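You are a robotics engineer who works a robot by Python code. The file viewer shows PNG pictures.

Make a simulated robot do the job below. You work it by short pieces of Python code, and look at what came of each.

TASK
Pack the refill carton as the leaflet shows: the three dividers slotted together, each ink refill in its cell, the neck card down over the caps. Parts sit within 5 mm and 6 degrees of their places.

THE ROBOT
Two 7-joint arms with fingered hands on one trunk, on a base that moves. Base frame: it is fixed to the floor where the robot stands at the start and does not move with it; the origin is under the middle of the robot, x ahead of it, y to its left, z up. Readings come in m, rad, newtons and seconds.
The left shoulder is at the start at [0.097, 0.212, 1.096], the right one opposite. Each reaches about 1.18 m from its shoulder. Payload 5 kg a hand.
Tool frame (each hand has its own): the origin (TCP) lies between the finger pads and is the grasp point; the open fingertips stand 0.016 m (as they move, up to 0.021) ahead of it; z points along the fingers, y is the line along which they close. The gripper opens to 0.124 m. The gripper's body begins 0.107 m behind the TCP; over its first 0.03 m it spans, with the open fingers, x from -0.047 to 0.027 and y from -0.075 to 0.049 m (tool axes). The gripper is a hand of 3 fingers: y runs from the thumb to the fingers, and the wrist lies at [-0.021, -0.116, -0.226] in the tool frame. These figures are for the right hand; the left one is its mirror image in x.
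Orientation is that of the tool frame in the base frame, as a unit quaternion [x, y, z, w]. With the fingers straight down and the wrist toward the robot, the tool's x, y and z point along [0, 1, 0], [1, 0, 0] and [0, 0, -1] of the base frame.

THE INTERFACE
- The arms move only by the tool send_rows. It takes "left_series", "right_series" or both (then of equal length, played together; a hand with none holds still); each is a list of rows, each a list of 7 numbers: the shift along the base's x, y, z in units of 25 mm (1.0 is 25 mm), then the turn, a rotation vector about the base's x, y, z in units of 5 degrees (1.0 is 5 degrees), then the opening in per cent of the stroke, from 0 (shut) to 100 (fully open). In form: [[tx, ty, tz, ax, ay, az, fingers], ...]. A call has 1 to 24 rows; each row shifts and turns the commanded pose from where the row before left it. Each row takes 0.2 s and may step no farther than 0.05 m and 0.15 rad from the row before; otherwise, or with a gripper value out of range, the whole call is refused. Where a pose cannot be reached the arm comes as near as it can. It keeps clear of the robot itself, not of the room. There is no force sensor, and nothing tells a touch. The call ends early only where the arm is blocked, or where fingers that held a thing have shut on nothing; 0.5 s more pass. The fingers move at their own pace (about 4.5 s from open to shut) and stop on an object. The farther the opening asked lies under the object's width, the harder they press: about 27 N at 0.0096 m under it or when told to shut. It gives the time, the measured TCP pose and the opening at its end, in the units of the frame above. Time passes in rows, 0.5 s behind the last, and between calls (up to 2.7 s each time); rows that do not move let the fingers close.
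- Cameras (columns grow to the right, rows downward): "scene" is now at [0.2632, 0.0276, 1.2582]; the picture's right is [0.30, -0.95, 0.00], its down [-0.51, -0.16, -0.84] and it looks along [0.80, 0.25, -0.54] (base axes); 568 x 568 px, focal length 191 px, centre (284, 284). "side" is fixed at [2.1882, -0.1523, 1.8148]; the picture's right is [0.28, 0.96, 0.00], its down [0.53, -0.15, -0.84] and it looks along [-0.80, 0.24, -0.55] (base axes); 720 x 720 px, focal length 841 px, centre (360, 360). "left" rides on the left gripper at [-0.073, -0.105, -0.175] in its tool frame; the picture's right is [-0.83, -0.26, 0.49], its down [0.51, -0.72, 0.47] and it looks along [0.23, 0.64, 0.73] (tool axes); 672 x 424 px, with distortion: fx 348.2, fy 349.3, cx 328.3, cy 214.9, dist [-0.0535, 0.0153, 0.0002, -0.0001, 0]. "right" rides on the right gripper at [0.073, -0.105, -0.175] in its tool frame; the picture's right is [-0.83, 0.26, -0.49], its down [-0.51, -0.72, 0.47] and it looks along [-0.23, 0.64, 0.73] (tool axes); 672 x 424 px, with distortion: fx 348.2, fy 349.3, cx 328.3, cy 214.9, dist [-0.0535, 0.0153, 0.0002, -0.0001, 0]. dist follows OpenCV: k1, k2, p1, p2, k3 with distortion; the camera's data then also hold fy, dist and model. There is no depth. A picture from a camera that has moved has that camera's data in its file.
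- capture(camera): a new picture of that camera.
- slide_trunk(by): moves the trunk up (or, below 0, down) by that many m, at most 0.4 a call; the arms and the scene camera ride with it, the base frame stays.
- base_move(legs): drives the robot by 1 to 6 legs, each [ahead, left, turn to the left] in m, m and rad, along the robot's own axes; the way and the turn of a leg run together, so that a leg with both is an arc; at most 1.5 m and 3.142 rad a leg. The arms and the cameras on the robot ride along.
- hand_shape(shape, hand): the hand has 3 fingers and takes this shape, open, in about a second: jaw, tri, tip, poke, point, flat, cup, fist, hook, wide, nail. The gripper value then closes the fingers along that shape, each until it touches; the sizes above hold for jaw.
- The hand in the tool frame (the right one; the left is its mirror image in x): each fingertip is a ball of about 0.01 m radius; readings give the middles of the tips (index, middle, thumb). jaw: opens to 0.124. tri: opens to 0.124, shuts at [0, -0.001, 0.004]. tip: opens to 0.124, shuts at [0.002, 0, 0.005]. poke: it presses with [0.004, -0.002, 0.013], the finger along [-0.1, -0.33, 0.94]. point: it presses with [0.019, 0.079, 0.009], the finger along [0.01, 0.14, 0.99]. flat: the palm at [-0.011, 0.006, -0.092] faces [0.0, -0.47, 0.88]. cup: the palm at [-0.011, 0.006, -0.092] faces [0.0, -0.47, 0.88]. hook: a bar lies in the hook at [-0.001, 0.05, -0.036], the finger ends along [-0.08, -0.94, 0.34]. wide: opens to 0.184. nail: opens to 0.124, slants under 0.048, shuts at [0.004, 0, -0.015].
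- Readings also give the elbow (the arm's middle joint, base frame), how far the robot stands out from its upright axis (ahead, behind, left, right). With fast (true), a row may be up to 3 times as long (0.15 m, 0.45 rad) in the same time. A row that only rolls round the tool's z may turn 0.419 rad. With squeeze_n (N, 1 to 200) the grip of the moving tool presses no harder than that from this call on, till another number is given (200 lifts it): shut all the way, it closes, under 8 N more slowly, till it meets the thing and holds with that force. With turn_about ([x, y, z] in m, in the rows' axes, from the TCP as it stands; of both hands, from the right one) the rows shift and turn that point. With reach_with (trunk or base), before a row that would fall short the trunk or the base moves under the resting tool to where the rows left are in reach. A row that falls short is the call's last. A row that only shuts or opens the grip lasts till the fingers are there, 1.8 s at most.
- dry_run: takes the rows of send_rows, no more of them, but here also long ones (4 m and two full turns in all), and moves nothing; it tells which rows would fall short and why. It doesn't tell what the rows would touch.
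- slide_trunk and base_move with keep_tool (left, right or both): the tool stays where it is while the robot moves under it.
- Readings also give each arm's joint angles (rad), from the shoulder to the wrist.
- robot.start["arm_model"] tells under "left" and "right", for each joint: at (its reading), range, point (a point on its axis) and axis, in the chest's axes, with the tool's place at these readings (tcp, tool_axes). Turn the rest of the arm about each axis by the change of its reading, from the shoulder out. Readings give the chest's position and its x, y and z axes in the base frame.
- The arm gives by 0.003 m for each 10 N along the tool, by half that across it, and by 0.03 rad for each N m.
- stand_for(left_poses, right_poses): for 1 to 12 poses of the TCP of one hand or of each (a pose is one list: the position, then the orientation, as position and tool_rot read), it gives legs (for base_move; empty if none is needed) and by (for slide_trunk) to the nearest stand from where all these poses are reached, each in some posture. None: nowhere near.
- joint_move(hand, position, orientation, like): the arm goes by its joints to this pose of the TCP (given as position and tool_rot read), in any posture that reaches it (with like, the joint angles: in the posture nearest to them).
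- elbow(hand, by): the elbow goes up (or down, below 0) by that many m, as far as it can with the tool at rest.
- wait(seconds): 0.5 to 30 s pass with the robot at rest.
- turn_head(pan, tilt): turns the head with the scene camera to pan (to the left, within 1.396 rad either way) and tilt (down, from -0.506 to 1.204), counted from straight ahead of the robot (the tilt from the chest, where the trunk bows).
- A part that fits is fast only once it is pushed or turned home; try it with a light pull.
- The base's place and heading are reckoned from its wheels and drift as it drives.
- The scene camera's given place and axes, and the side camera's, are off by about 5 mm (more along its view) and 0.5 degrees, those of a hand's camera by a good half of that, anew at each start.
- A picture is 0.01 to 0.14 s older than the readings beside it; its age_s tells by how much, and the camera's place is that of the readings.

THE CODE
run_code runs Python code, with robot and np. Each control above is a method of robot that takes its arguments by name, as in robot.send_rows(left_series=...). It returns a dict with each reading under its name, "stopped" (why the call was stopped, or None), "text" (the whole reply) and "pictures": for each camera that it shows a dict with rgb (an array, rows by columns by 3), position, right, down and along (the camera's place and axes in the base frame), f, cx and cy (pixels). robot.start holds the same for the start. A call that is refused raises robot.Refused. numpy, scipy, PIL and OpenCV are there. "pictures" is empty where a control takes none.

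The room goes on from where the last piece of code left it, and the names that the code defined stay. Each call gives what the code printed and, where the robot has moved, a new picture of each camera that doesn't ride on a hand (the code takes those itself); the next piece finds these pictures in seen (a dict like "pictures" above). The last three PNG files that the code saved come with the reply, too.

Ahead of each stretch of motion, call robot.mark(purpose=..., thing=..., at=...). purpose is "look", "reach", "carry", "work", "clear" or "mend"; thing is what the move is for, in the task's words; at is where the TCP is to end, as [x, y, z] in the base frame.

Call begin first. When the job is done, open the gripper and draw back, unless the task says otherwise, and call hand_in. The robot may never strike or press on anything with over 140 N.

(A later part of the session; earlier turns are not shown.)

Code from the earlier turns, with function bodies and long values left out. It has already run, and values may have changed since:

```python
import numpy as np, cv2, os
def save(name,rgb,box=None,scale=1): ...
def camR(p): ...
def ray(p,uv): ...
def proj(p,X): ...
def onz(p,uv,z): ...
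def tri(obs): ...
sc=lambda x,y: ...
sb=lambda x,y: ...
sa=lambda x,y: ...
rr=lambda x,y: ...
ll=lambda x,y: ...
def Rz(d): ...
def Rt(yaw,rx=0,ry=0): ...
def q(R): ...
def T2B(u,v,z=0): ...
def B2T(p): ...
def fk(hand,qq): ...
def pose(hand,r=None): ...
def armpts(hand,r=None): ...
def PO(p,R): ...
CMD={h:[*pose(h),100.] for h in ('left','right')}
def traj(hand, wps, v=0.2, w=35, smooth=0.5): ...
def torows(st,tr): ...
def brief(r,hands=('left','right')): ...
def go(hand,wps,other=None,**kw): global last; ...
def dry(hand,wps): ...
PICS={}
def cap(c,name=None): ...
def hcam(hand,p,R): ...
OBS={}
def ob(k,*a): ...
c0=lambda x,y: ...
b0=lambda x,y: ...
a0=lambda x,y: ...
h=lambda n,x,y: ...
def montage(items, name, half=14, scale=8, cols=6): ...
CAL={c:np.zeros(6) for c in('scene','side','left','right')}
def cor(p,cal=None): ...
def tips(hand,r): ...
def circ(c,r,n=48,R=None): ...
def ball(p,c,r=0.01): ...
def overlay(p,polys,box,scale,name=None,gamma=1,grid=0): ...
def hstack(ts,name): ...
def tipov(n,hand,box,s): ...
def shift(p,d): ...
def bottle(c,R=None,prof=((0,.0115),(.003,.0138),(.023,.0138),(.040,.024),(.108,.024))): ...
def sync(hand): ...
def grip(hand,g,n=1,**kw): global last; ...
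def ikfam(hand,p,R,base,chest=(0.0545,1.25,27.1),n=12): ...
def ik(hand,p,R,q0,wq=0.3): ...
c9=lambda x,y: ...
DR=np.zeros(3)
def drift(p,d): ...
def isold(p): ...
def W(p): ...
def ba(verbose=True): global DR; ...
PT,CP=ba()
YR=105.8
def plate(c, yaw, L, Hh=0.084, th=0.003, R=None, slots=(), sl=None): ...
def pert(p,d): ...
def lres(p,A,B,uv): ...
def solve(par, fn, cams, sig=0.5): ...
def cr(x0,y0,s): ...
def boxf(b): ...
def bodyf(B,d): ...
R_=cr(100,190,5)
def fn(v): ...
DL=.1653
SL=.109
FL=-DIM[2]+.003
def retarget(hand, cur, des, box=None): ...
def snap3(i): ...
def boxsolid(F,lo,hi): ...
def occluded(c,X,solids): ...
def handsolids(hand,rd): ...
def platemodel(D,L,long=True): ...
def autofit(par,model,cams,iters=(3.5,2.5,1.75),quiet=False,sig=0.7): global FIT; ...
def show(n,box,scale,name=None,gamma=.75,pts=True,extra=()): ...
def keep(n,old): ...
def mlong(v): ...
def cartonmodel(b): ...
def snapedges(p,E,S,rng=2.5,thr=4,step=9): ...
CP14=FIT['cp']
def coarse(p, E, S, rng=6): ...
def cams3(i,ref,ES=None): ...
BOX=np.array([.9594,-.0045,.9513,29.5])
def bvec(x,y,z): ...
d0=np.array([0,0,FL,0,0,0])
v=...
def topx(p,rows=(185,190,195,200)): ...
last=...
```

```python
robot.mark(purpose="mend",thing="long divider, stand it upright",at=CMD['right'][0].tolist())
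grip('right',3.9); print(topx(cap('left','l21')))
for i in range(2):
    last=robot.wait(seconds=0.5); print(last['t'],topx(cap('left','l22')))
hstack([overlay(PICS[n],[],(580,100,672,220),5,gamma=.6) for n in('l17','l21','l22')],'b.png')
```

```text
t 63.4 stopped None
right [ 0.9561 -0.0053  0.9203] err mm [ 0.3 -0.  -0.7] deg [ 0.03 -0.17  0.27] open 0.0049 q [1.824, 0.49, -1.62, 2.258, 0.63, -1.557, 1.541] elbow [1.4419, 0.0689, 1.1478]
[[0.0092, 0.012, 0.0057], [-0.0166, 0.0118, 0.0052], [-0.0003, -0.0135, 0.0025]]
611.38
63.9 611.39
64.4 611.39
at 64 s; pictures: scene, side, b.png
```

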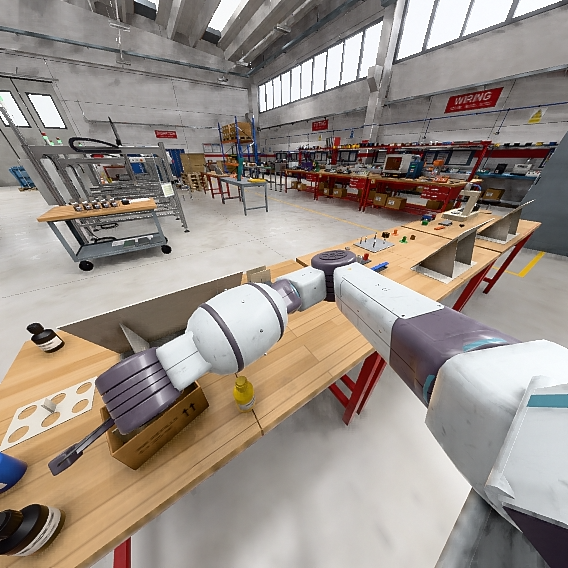

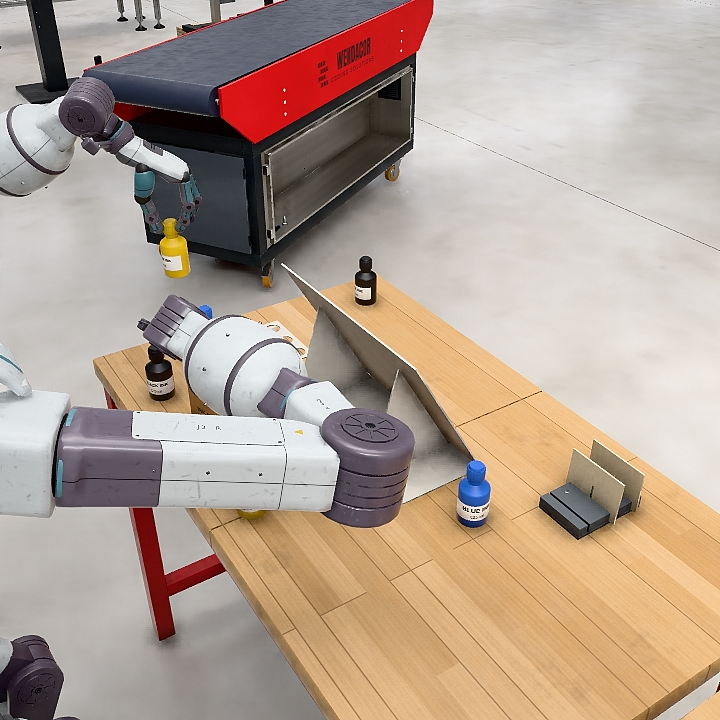

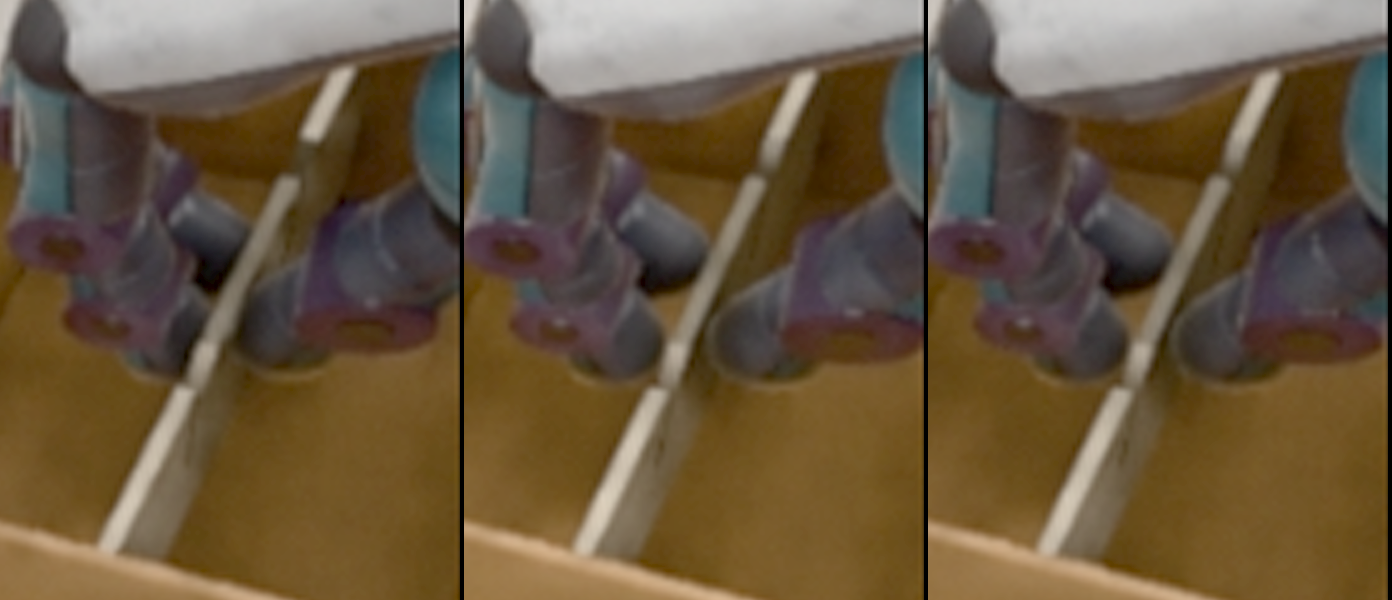

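```python
def capavg(c,name,n=6):
    ps=[cap(c) for i in range(n)]; p=ps[-1]; p['rgb']=np.mean([x['rgb'] for x in ps],0).round().astype(np.uint8); PICS[name]=p; return p
for c,n in(('right','r'),('left','l'),('scene','c')): capavg(c,n+'23')
v=autofit(dict(box=(BOX,[.001,.001,.001,.3]),div=(np.array([0,0,FL,1,0,0]),[.002]*3+[1.5]*3)),mlong,cams3(23,CP14,cartonmodel(BOX)),iters=(2.5,2,1.75))
def stretch(t,lo=5,hi=80):
    t=t.astype(float); a=np.percentile(t,lo,axis=(0,1)); b=np.percentile(t,hi,axis=(0,1)); return (np.clip((t-a)/(b-a),0,1)*255).astype(np.uint8)
hstack([stretch(overlay(PICS[n],[],(585,100,665,220),4.5)) for n in('l17','l18','l19','l23')],'b.png')
hstack([stretch(overlay(PICS[n],[],(170,200,320,340),3)) for n in('r17','r19','r23')],'a.png')
show('r',(110,100,470,424),4,'c.png')
```

```text
coarse right (np.float64(0.0), np.float64(4.5))
coarse left (np.float64(0.5), np.float64(0.0))
coarse scene (np.float64(0.0), np.float64(0.5))
n {'r': 98, 'l': 56, 'c': 22} med 0.18
box [959.5  -4.3 951.8] [29.61] +- [0.6 0.6 0.6] [0.13]
div [ -0.5  -1.  -95. ] [-0.26 -0.07  0.78] +- [0.3 0.3 0.5] [0.16 0.28 0.18]
@r [-0.5 -0.4 -0.1] [ 0.   -0.18 -0.03]
@l [ 0.4  0.1 -0.3] [ 0.04 -0.04  0.03]
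@c [-0.1  0.  -0.1] [ 0.02  0.03 -0.02]
at 64 s; pictures: b.png, a.png, c.png
```

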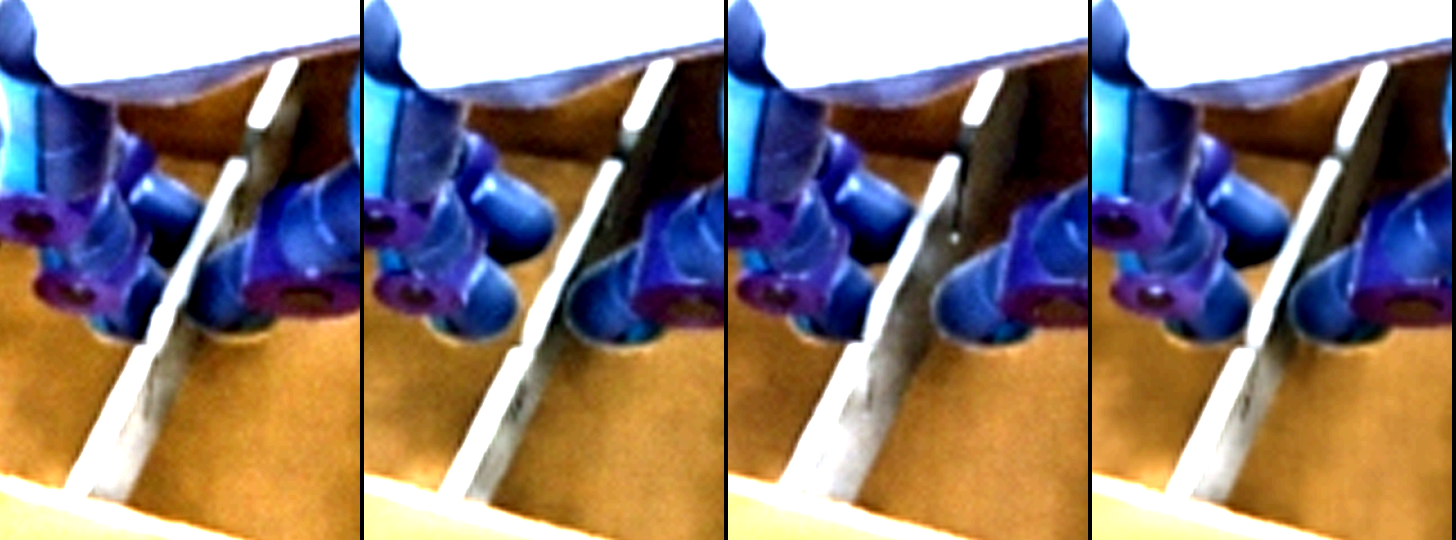

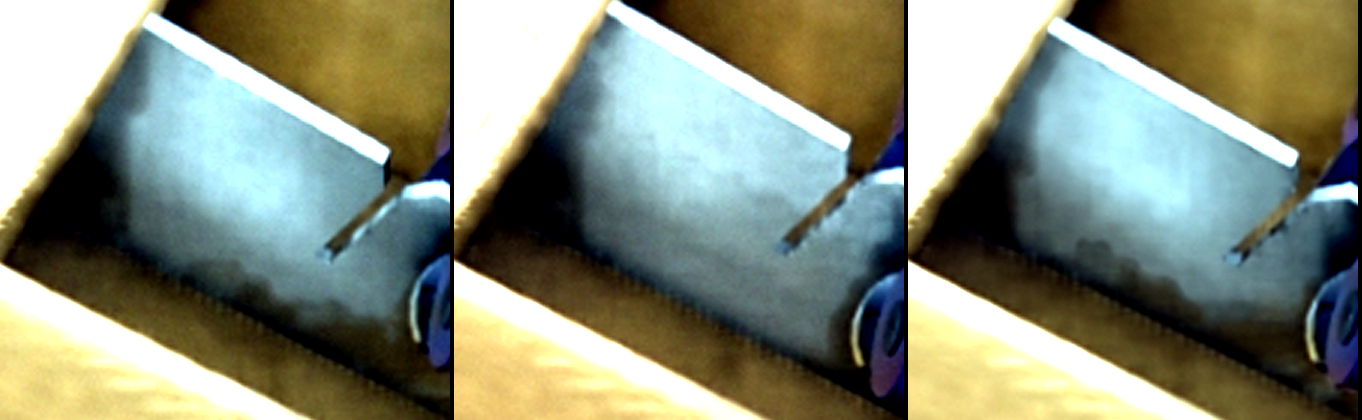

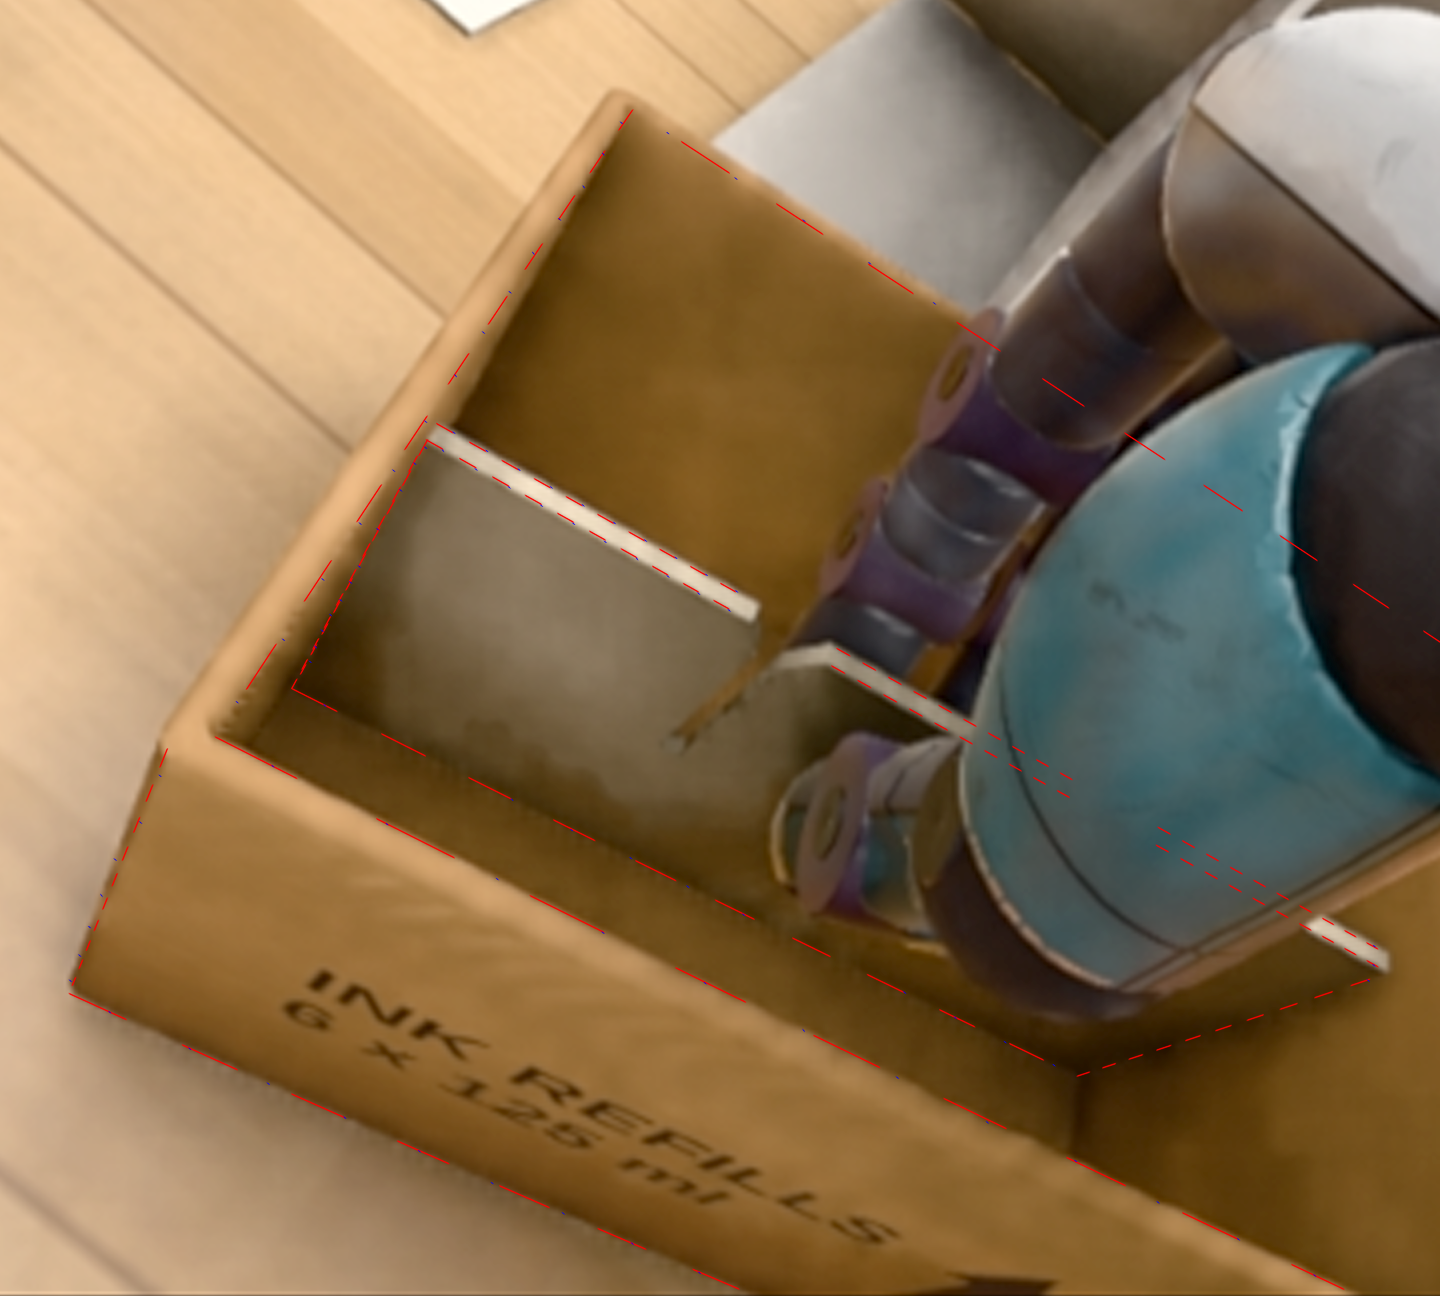

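```python
robot.mark(purpose="clear",thing="long divider",at=(CMD['right'][0]+[0,0,.07]).tolist())
grip('right',9); print(topx(cap('left','l24')))
last=robot.wait(seconds=0.5); print(last['t'],topx(cap('left','l25')))
hstack([overlay(PICS[n],[],(560,80,672,220),4,gamma=.6) for n in('l22','l24','l25')],'b.png')
```

```text
t 65.2 stopped None
right [ 0.9561 -0.0053  0.9203] err mm [ 0.3 -0.  -0.7] deg [ 0.03 -0.17  0.27] open 0.0085 q [1.824, 0.49, -1.62, 2.258, 0.63, -1.557, 1.541] elbow [1.4419, 0.0689, 1.1478]
[[0.0097, 0.0156, 0.0049], [-0.0166, 0.0152, 0.0043], [0.0007, -0.0159, 0.0043]]
612.49
65.7 612.58
at 66 s; pictures: scene, side, b.png
```

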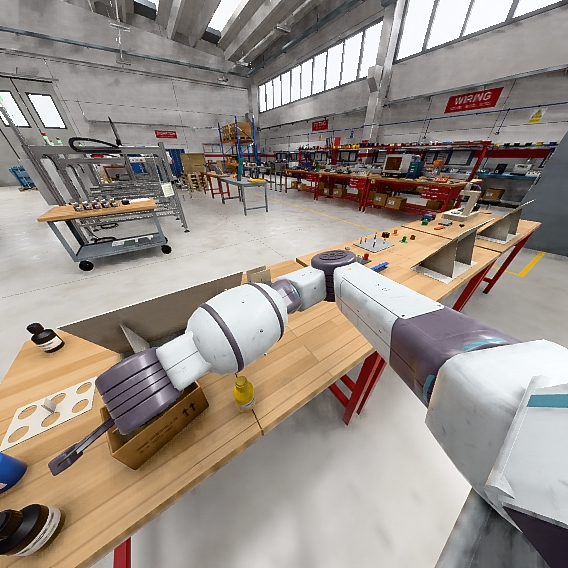

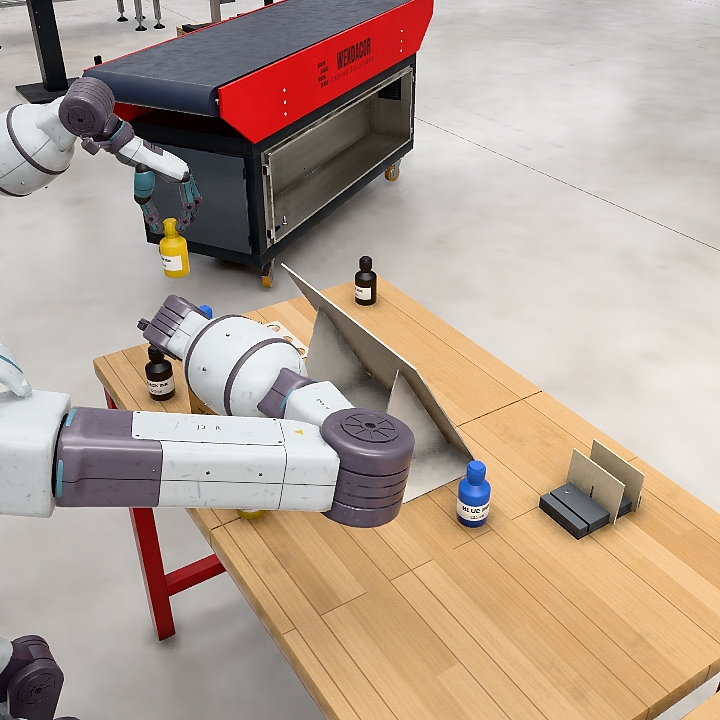

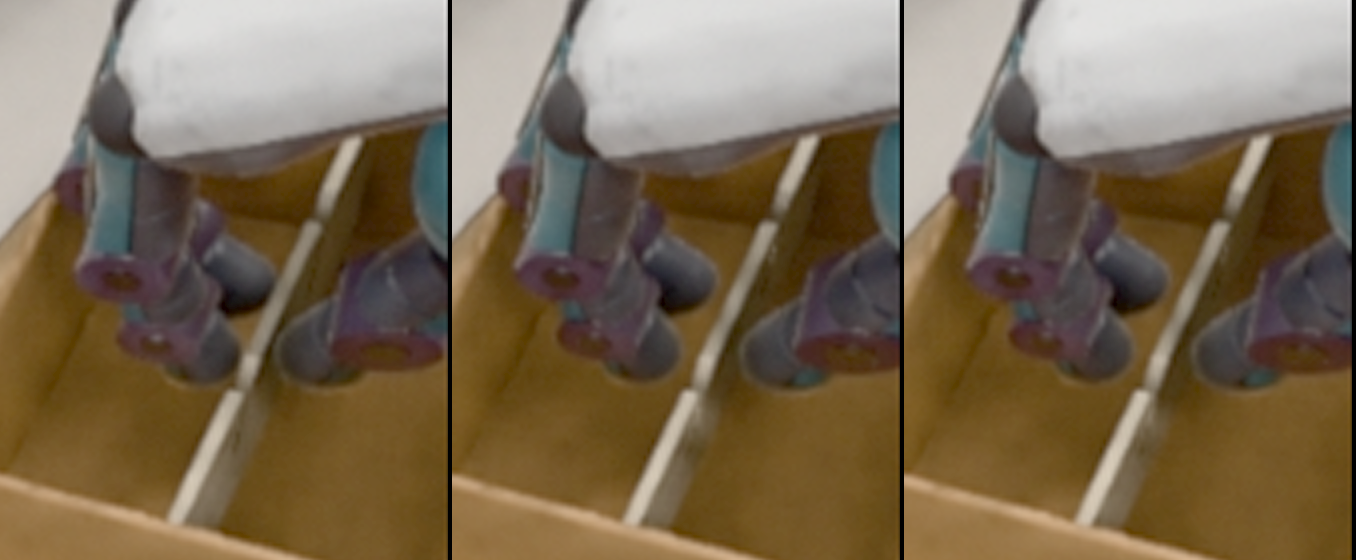

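```python
for c,n in(('right','r'),('left','l'),('scene','c')): capavg(c,n+'26')
print(topx(PICS['l26']),last['right_fingertips'],last['right_opening'])
v=autofit(dict(box=(BOX,[.001,.001,.001,.3]),div=(np.array([0,-.001,FL,.5,0,.7]),[.002]*3+[1.5]*3)),mlong,cams3(26,CP14,cartonmodel(BOX)),iters=(2.5,2,1.75))
def diffim(a,b,box,s,k=3):
    d=dict(PICS[a]); A=PICS[a]['rgb'].astype(float);Bq=PICS[b]['rgb'].astype(float); d['rgb']=np.clip(128+k*(Bq*A.mean()/Bq.mean()-A),0,255).astype(np.uint8); return overlay(d,[],box,s)
hstack([diffim('l23','l26',(520,40,672,290),4),diffim('r23','r26',(110,100,470,424),2.4)],'a.png')
hstack([stretch(overlay(PICS[n],[],(585,100,665,220),8)) for n in('l23','l26')],'b.png')
```

```text
612.58 [[0.0097, 0.0156, 0.0049], [-0.0166, 0.0152, 0.0043], [0.0007, -0.0159, 0.0043]] 0.0085
coarse right (np.float64(0.5), np.float64(4.5))
coarse left (np.float64(0.5), np.float64(0.0))
coarse scene (np.float64(0.0), np.float64(0.5))
n {'r': 99, 'l': 56, 'c': 22} med 0.16
box [959.5  -4.3 951.7] [29.63] +- [0.6 0.6 0.6] [0.13]
div [ -0.5  -1.  -94.9] [ 0.34 -0.14  0.72] +- [0.3 0.3 0.4] [0.16 0.25 0.17]
@r [-0.3 -0.3  0.2] [-0.02 -0.14 -0.03]
@l [ 0.3  0.2 -0.4] [ 0.04 -0.04  0.02]
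@c [-0.1  0.  -0.1] [ 0.01  0.03 -0.01]
at 66 s; pictures: a.png, b.png
```

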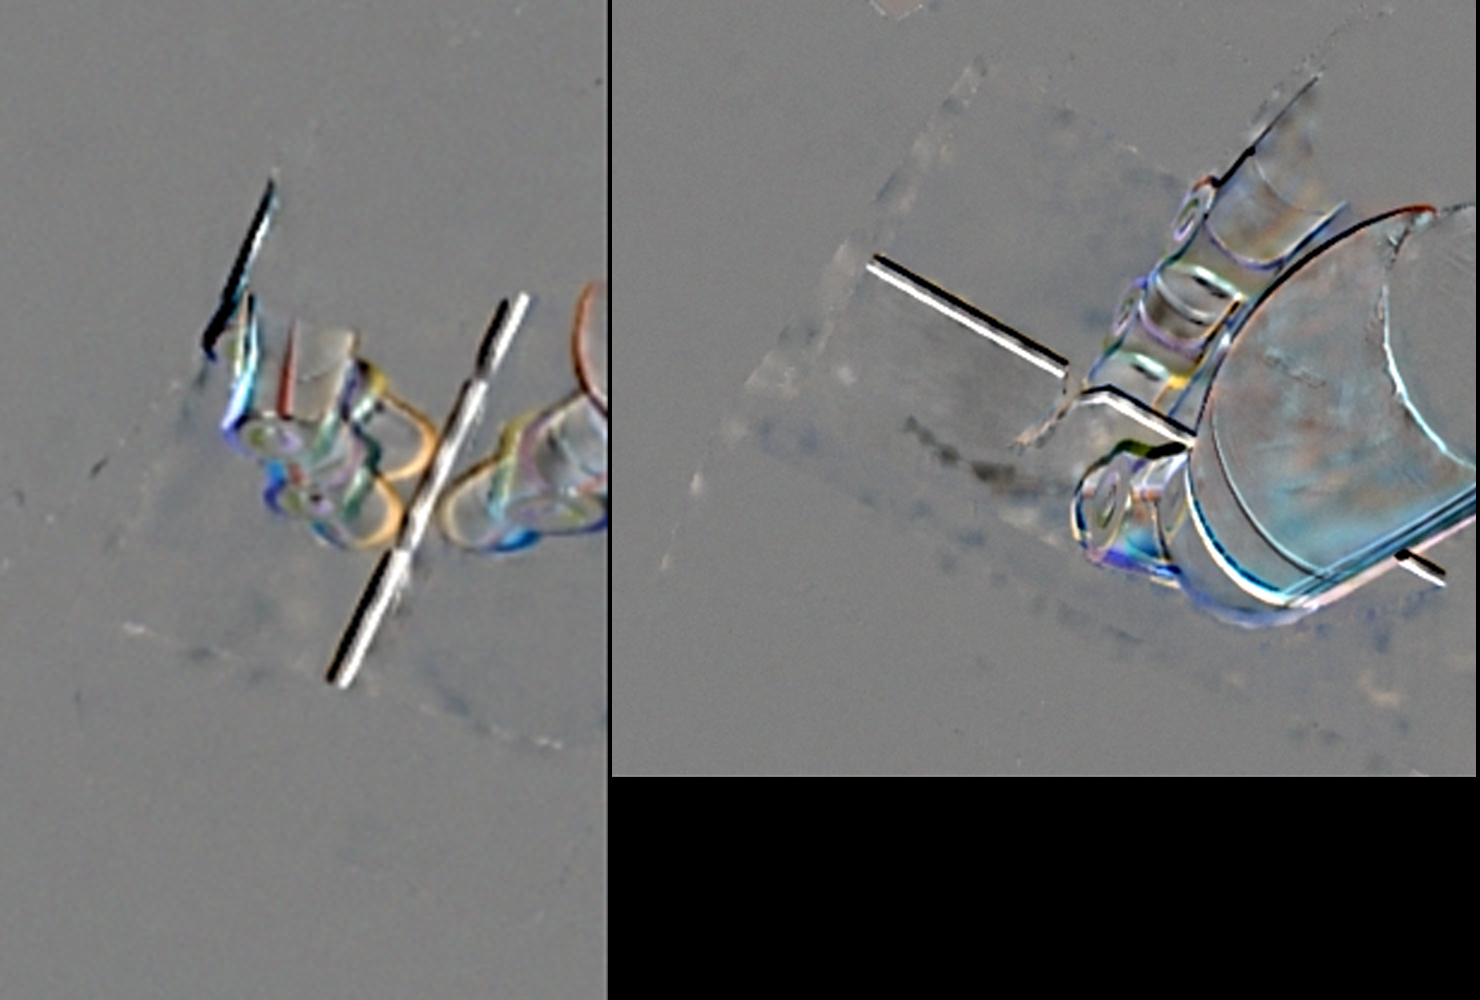

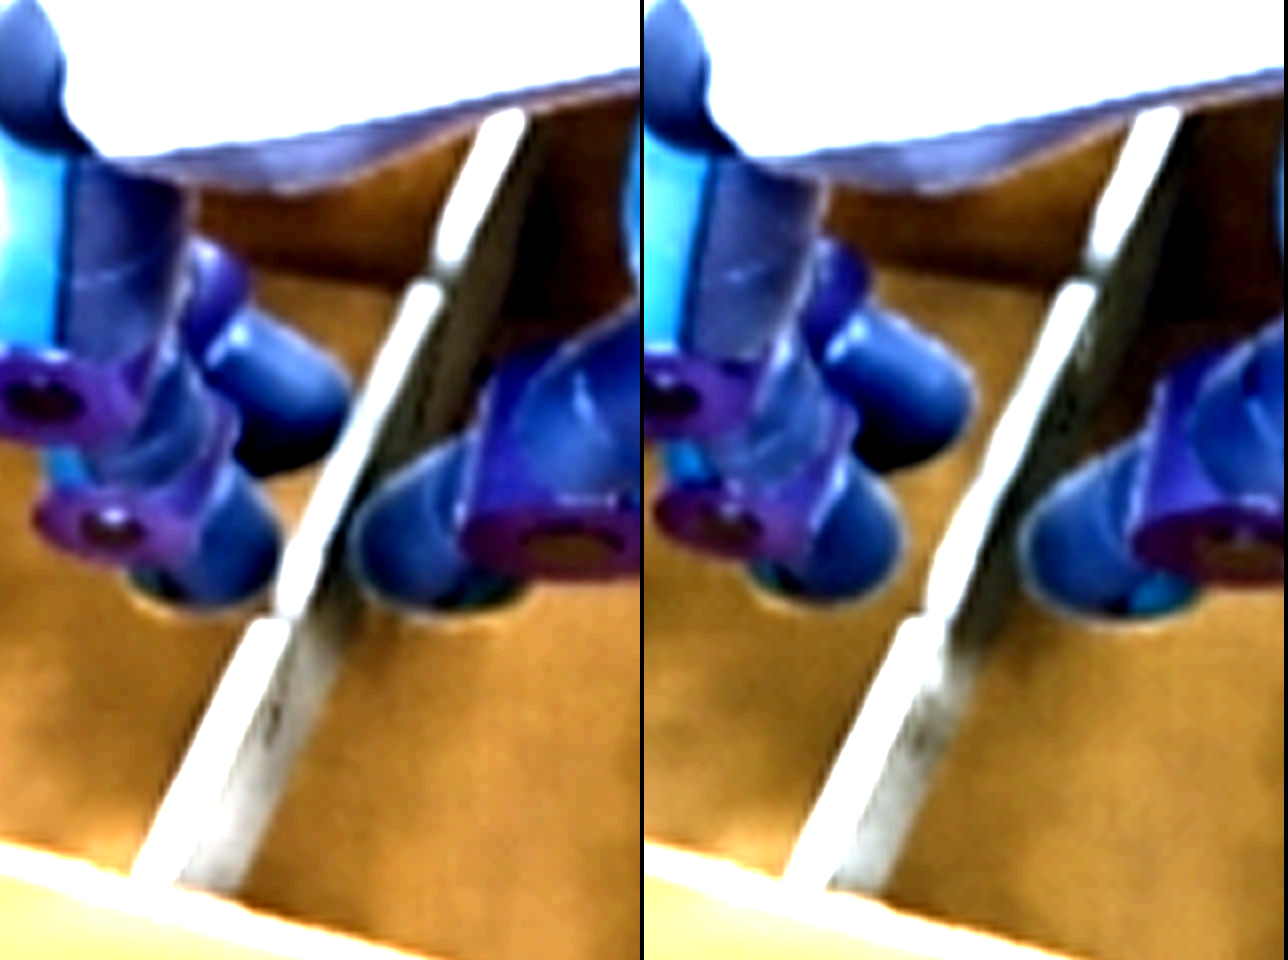

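```python
LONG=v['div'].copy()
p0=CMD['right'][0].copy()
go('right',[dict(p=p0+bvec(0,.0012,.002),t=.2),dict(p=p0+bvec(0,.0012,.03),v=.04),dict(p=p0+bvec(0,.0012,.06),v=.1,g=12)],smooth=.2)
print(topx(cap('left','l27')))
uR=Rz(15.7)@[1,0,0]
cB=PT['B1']-uR*.0545; cB[2]=.936; print(cB,B2T(cB))
tg=cB+Rt(YR)@[.031,0,0]
robot.mark(purpose="reach",thing="first short divider",at=[tg[0],tg[1],0.931])
go('right',[dict(p=T2B(.47,.16,1.04)),dict(p=T2B(.86,.17,1.06),R=Rt(YR+4)),dict(p=T2B(.872,.56,1.02),R=Rt(YR)),dict(p=[tg[0],tg[1],.99],v=.12),dict(p=[tg[0],tg[1],.962],v=.08)],v=.24)
snap3(28); print(topx(PICS['l28']))
overlay(W('r28'),plate(cB,15.7,.109,.08),(200,170,500,424),4,'a.png')
save('b.png',PICS['s28']['rgb'],box=(500,400,680,570),scale=5)
```

```text
rows 7
t 67.5 stopped None
right [ 0.9547 -0.0054  0.9805] err mm [-0.5 -1.2 -0.5] deg [-0.02  0.05  0.16] open 0.0127 q [1.906, 0.49, -1.548, 2.281, 0.754, -1.599, 1.527] elbow [1.4406, 0.0782, 1.1843]
612.31
[1.3043 0.5481 0.936 ] [0.9009 0.5944 0.936 ]
rows 25
t 73.3 stopped None
right [1.2747 0.5402 0.9632] err mm [0.2 0.5 1.2] deg [ 0.  -0.   0.3] open 0.0129 q [1.901, 0.719, -1.412, 1.044, 1.211, -0.965, 0.394] elbow [1.5471, 0.0501, 1.1923]
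612.78
at 73 s; pictures: scene, side, a.png, b.png
```

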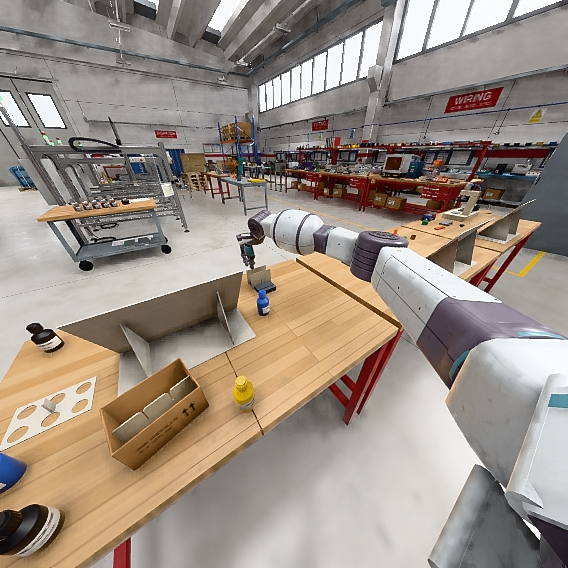

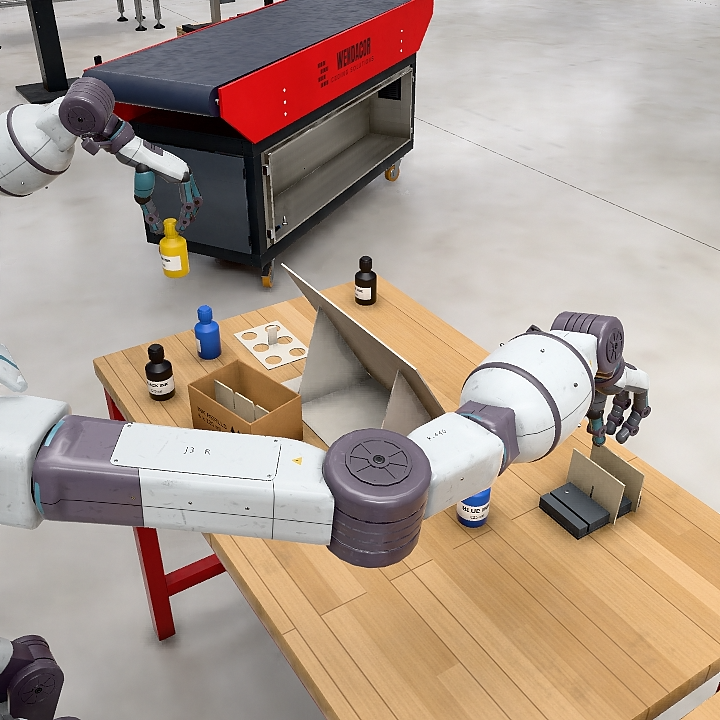

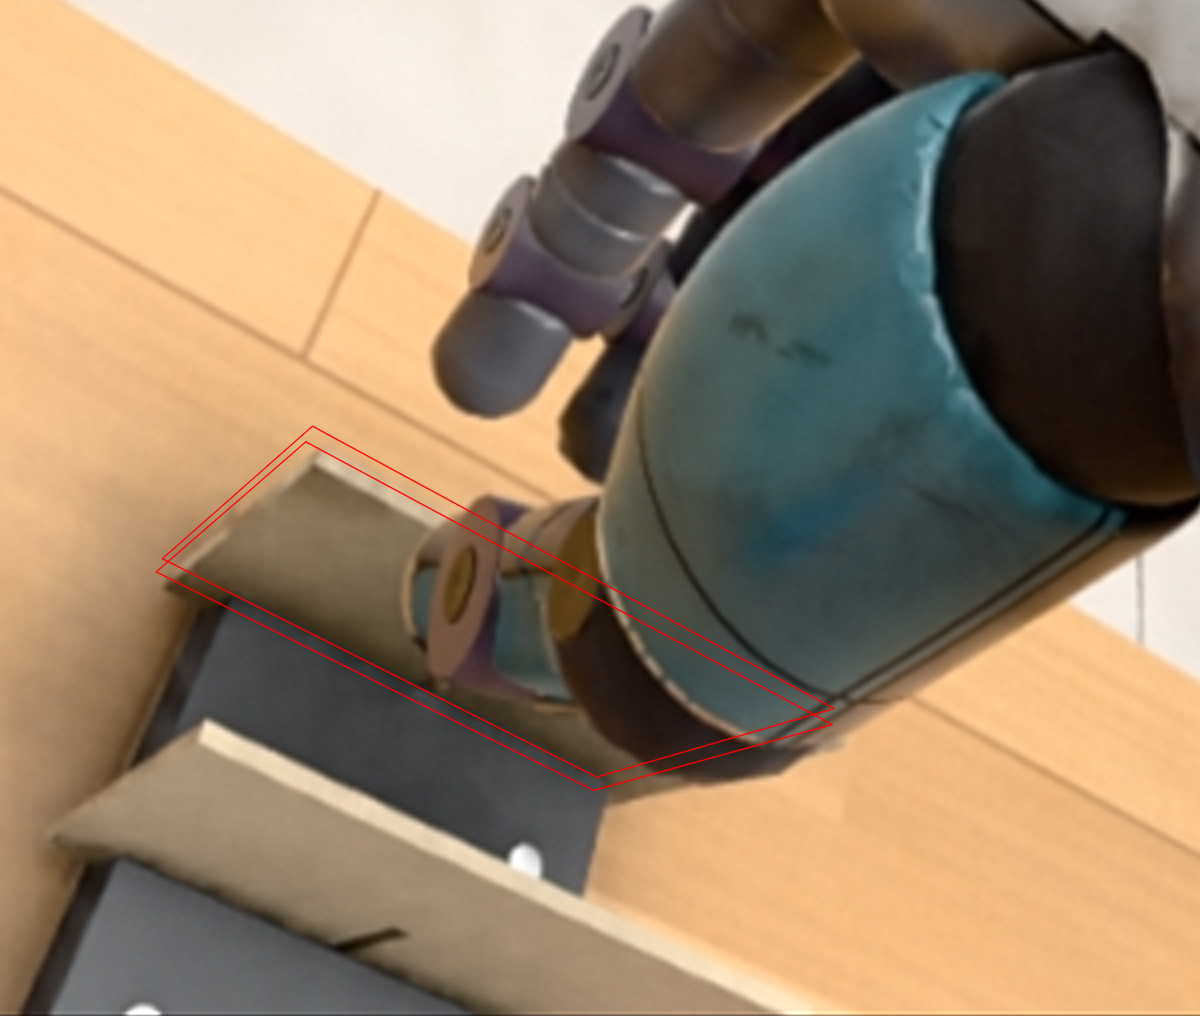

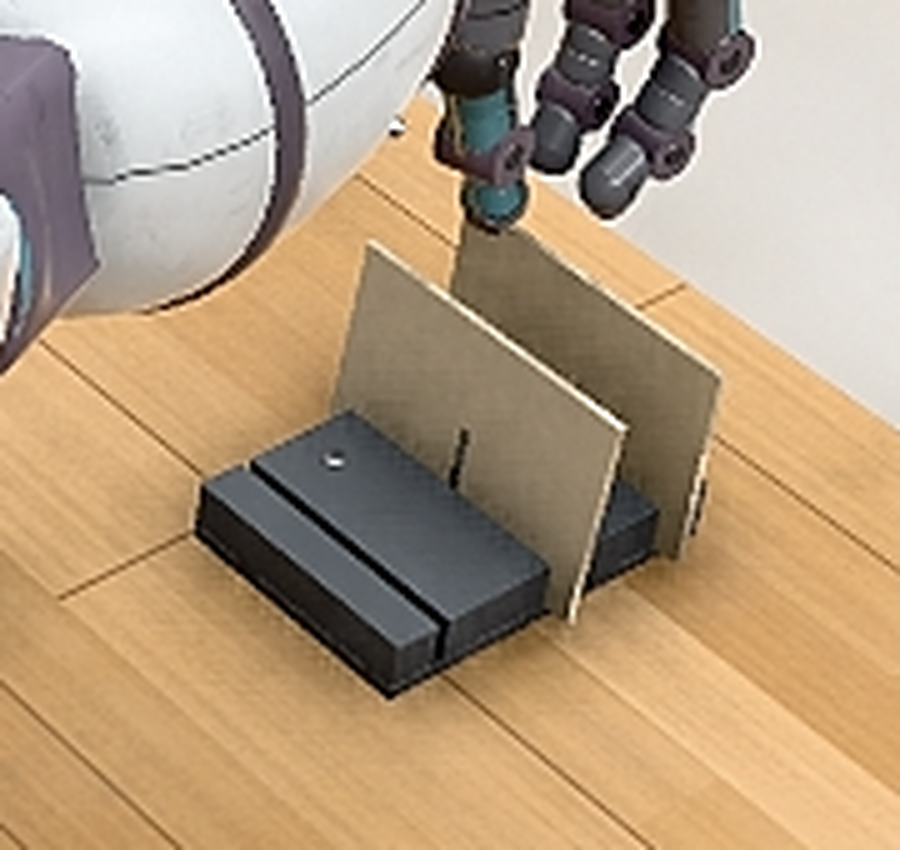

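```python
r10=lambda x,y:('r10',(150+x/4,140+y/4)); r11=lambda x,y:('r11',(150+x/4,140+y/4)); r28=lambda x,y:('r28',(200+x/4,170+y/4))
OBS['B0']=[a0(925,176),h('r9',500,476),h('r8',689,447),r10(558,86),r28(315,458)]
ob('A0',r10(460,261)); ob('L0',r10(172,396),r11(260,283)); ob('T_L0',r10(91,574),r11(151,506))
ob('T_rk0',r10(214,748),r11(288,710)); ob('T_rk1',r10(602,938),r11(717,923))
ob('T_x1',r28(303,359),r10(540,139)) if False else None
ob('T_x2',r28(379,189),r10(595,22),h('r9',527,423),a0(1183,282),h('l4',640,387))
ob('T_x1',r28(303,359),h('r9',507,465),h('l4',715,350))
ob('A0b',r28(202,729),('s28',(500+371/5,400+242/5)),r11(589,126))
ob('T_A0',r28(47,838),r10(332,439)); ob('T_B0',r28(163,589),r10(422,281),r11(499,203))
ob('bNL',('r13',R_(536,137)));ob('bNR',('r13',R_(106,803)));ob('T_bNR',('r13',R_(89,906)));ob('cFR',('r13',cr(130,120,4)(277,208)));ob('cFL',('r13',cr(130,120,4)(489,56)))
for k in('T_L0','T_A0','T_B0'): OBS['b_'+k[2:]]=OBS.pop(k)
CAL0={k:x.copy() for k,x in CAL.items()}; DR0=DR.copy()
PT,CP=ba()
```

```text
scene [-2.9 -6.2  4.4] [ 0.11 -0.34 -0.03]
side [-2.5  1.5  2.2] [0.18 0.26 0.34]
left [-1.1  0.3  0. ] [ 0.06 -0.37  0.24]
right [0.6 1.3 5.7] [-0.19 -0.17  0.02]
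l0 [-0.1  0.4  0.2] [0.01 0.07 0.03]
l1 [ 0.   0.7 -0.6] [0.14 0.03 0.01]
l2 [0.2 0.3 0.4] [-0.09 -0.19  0.02]
l4 [ 0.1 -0.3  0.2] [-0.05 -0.09  0.02]
l8 [ 0.4 -0.7 -0.8] [-0.06  0.06 -0.15]
r0 [ 0.  -0.4  0.6] [-0.01 -0.09 -0.02]
r1 [-0.1 -0.8 -1. ] [-0.07  0.   -0.03]
r10 [ 0.3 -0.1 -0.4] [ 0.02 -0.09 -0.01]
r11 [-0.5  0.2  0.2] [-0.  0. -0.]
r13 [ 0.2  1.9 -0. ] [-0.11 -0.01 -0.03]
r28 [-0.7  0.6  0.3] [-0.05  0.08  0.04]
r8 [ 0.3 -0.5  0.7] [-0.03 -0.   -0.02]
r9 [-0.3 -1.2 -0.1] [-0.04  0.09  0.08]
zt,zcap [0.8528 0.961 ] drift [ 0.0104 -0.0032 -0.0032] cost 74.71158313649781 491
T_NR [ 0.6115 -0.2673  0.8519] [0.0081 0.0046] []
bNR [ 0.9129 -0.0955  0.9512] [0.3454 0.0855] [('l8', [0.8, 1.2])]
bNL [0.8556 0.0058 0.9507] [0.3187 0.1988] [('r0', [1.3, 0.9])]
bFL [1.0056 0.0904 0.9515] [0.4864 0.2381] []
bFR [ 1.0647 -0.0106  0.9505] [0.5149 0.1247] []
T_bNR [ 0.9132 -0.096   0.8528] [0.3456 0.0849] []
T_bNL [0.8557 0.0048 0.8536] [0.3186 0.1978] []
cFR [0.7647 0.0772 0.8541] [0.2513 0.2927] []
cFL [0.7358 0.1798 0.8548] [0.2522 0.3993] []
cNL [0.5753 0.1365 0.8546] [0.086  0.4025] []
cNR [0.6058 0.0321 0.8554] [0.0862 0.2937] []
sNR [0.8283 0.0687 0.8532] [0.31   0.2668] []
sNL [0.7755 0.2506 0.854 ] [0.31   0.4562] []
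sFR [1.2296 0.1843 0.8561] [0.7276 0.2658] []
blue1 [ 0.6651 -0.029   0.9611] [0.126  0.2185] []
black1 [ 0.7859 -0.1402  0.961 ] [0.211 0.078] []
yel1 [ 1.1593 -0.0327  0.9611] [0.5996 0.077 ] []
yel2 [0.9722 0.4932 0.961 ] [0.5667 0.6343] []
blue2 [1.284  0.3044 0.9609] [0.8135 0.366 ] []
black2 [0.5436 0.3547 0.961 ] [0.1165 0.6209] []
lfN [0.8156 0.1074 1.1158] [0.3086 0.3075] []
lfF [1.2199 0.224  1.1136] [0.7294 0.3067] []
T_bFL [1.0079 0.0902 0.8529] [0.4885 0.2373] []
L0 [1.2535 0.4279 0.9378] [0.8186 0.4931] []
L1 [1.412  0.4726 0.9365] [0.9833 0.4919] []
A0 [1.2673 0.4838 0.9377] [0.8474 0.5429] []
A1 [1.3714 0.5133 0.9371] [0.9556 0.5423] []
B0 [1.2544 0.5314 0.9378] [0.8483 0.5922] []
B1 [1.3576 0.5609 0.9377] [0.9557 0.5918] []
T_rk0 [1.2949 0.4201 0.853 ] [0.8562 0.4741] []
T_rk1 [1.3812 0.4439 0.8527] [0.9457 0.4729] []
T_seamF [0.9967 0.5786 0.8528] [0.614  0.7095] []
T_x2 [1.2297 0.6467 0.8528] [0.8568 0.7099] []
T_x1 [1.2445 0.5951 0.8524] [0.8566 0.6562] []
A0b [1.2664 0.4883 0.9383] [0.8478 0.5476] []
b_L0 [1.2538 0.4279 0.8583] [0.8189 0.493 ] []
b_A0 [1.2677 0.4819 0.8612] [0.8473 0.541 ] []
b_B0 [1.2546 0.5301 0.8589] [0.8481 0.5909] []
at 73 s; pictures: none, as the robot has not moved
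```

```python
cB=(PT['B0']+PT['B1'])/2
tg=cB+Rt(YR)@[.031,0,0]; tg[2]=.9325
go('right',[dict(p=tg+[0,0,0.022]),dict(p=tg,g=9)],v=0.06,smooth=0.3)
cap('right','r29')
grip('right',0,n=2,squeeze_n=14)
cap('right','r30'); cap('side','s30')
hstack([overlay(W(n),plate(cB,15.7,.109,.08),(240,210,480,400),3) for n in('r29','r30')],'a.png')
save('b.png',PICS['s30']['rgb'],box=(500,400,680,570),scale=5)
```

```text
rows 4
t 74.5 stopped None
right [1.2767 0.5375 0.9345] err mm [ 0.5 -0.2  2. ] deg [ 0.  -0.   0.3] open 0.0101 q [1.862, 0.721, -1.407, 1.044, 1.194, -0.932, 0.403] elbow [1.546, 0.0484, 1.1765]
t 75.5 stopped None
right [1.2767 0.5377 0.9341] err mm [ 0.5 -0.   1.6] deg [ 0.  -0.   0.3] open 0.0002 q [1.862, 0.721, -1.408, 1.045, 1.192, -0.932, 0.405] elbow [1.546, 0.0484, 1.1765]
[[0.0081, 0.0081, 0.0052], [-0.0149, 0.0091, 0.0049], [-0.0002, -0.0093, 0.0032]]
at 76 s; pictures: scene, side, a.png, b.png
```

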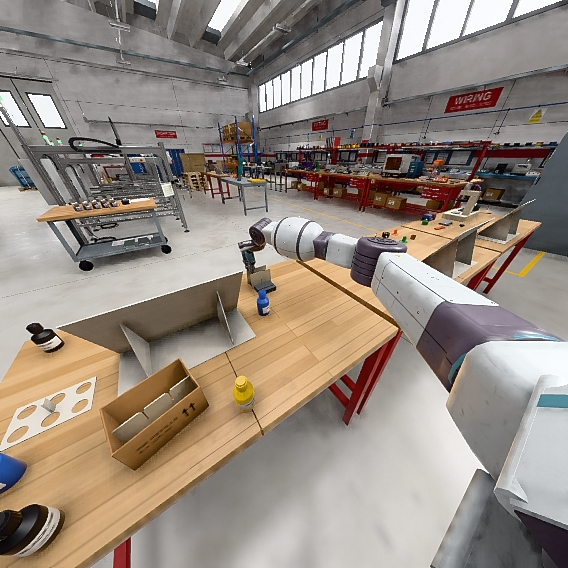

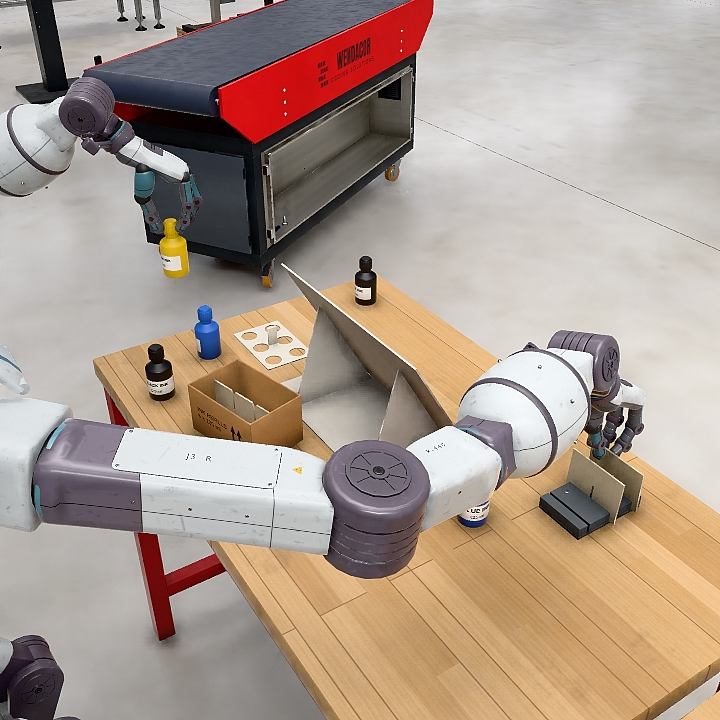

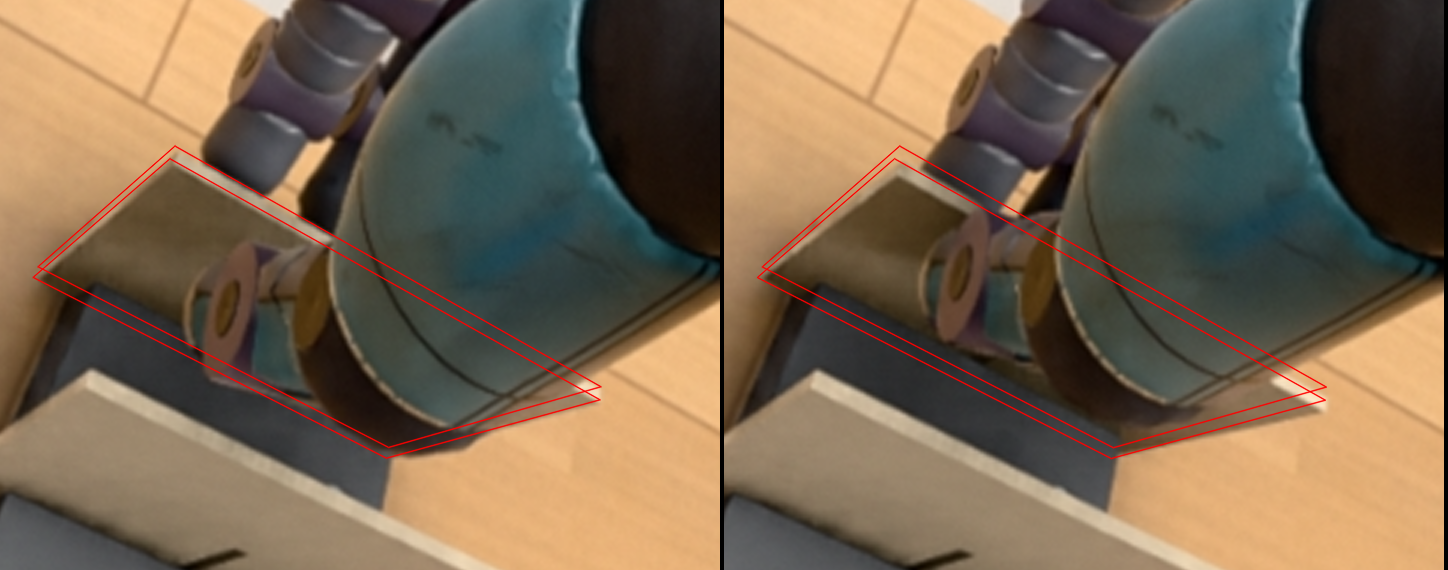

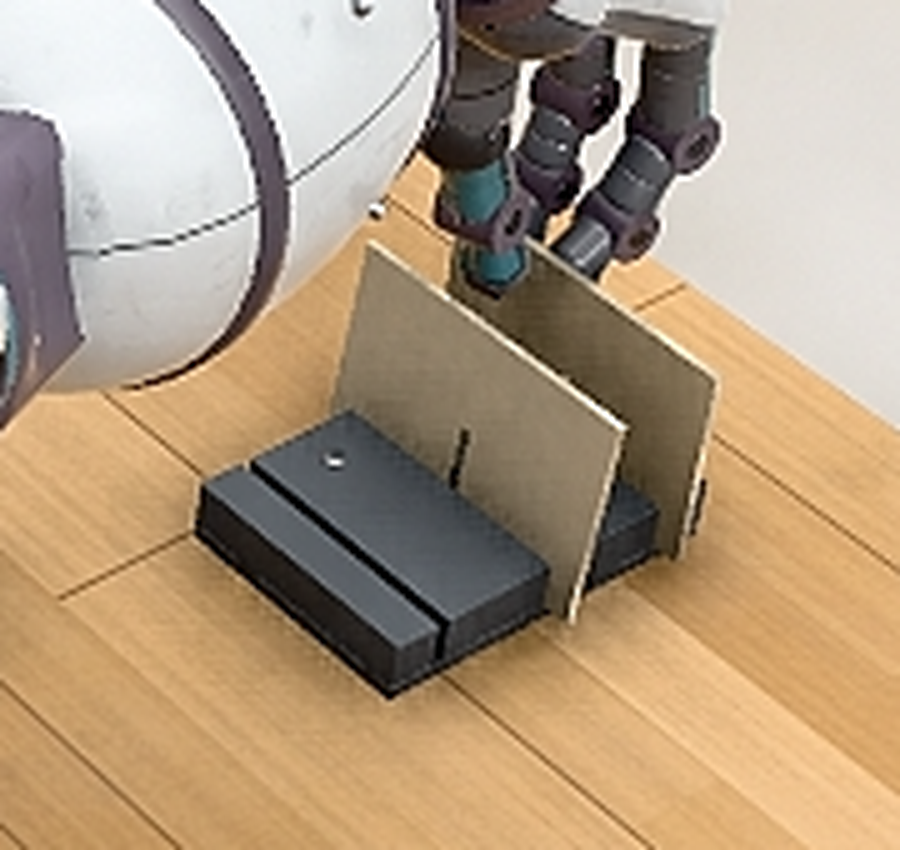

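```python
REF=FIT['cp']
YS=BOX[3]+180
tg=BOX[:3]+bvec(-.029,-.031,.076+.016)
robot.mark(purpose="carry",thing="first short divider",at=(tg-[0,0,.1115]).tolist())
p0=CMD['right'][0].copy()
wps=[dict(p=p0+[0,0,0.05],v=0.08),dict(p=p0+[0,0,.12]),dict(p=T2B(.875,.50,1.08)),dict(p=T2B(.86,.15,1.09),R=Rt(YR+25)),dict(p=tg+[0.02,0.005,0.03],R=Rt(YS)),dict(p=tg,v=0.08)]
dry('right',wps)
go('right',wps,v=0.22)
snap3(31); print(last['right_fingertips'])
def mk(fixed,held=None):
    def m(v):
        E,S=cartonmodel(v['box'])
        for k in fixed:
            e,s=platemodel(bodyf(boxf(v['box']),v[k]),DL if k=='long' else SL,k=='long'); E=E+e;S=S+s
        return E,S
    return m
FIT['cp']=dict(r=W('r31'),l=keep('l31',REF['l']),c=keep('c31',REF['c'])); FIT['ES']=mk(['long','s1'])(dict(box=BOX,long=LONG,s1=np.array([-.029,0,.016,0,0,90])))
show('r',(110,150,500,424),3.7,'a.png',pts=False); hstack([show('l',(520,40,672,290),4,pts=False),show('c',(70,335,220,480),6,pts=False)],'b.png')
```

```text
every row is in reach
right fingertips at the last pose, as now bent (base frame): [[0.947, -0.056, 1.039], [0.935, -0.037, 1.039], [0.958, -0.04, 1.041]]
rows 31
t 84.0 stopped None
right [ 0.9504 -0.0459  1.0438] err mm [ 1.  -0.1  0.5] deg [-0.04  0.16 -0.27] open 0.0008 q [1.948, 0.569, -1.401, 2.042, 1.775, -1.101, -0.372] elbow [1.4793, 0.0697, 1.2101]
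[[0.0081, 0.0081, 0.0052], [-0.0149, 0.0091, 0.0049], [-0.0002, -0.0093, 0.0032]]
at 84 s; pictures: scene, side, a.png, b.png
```

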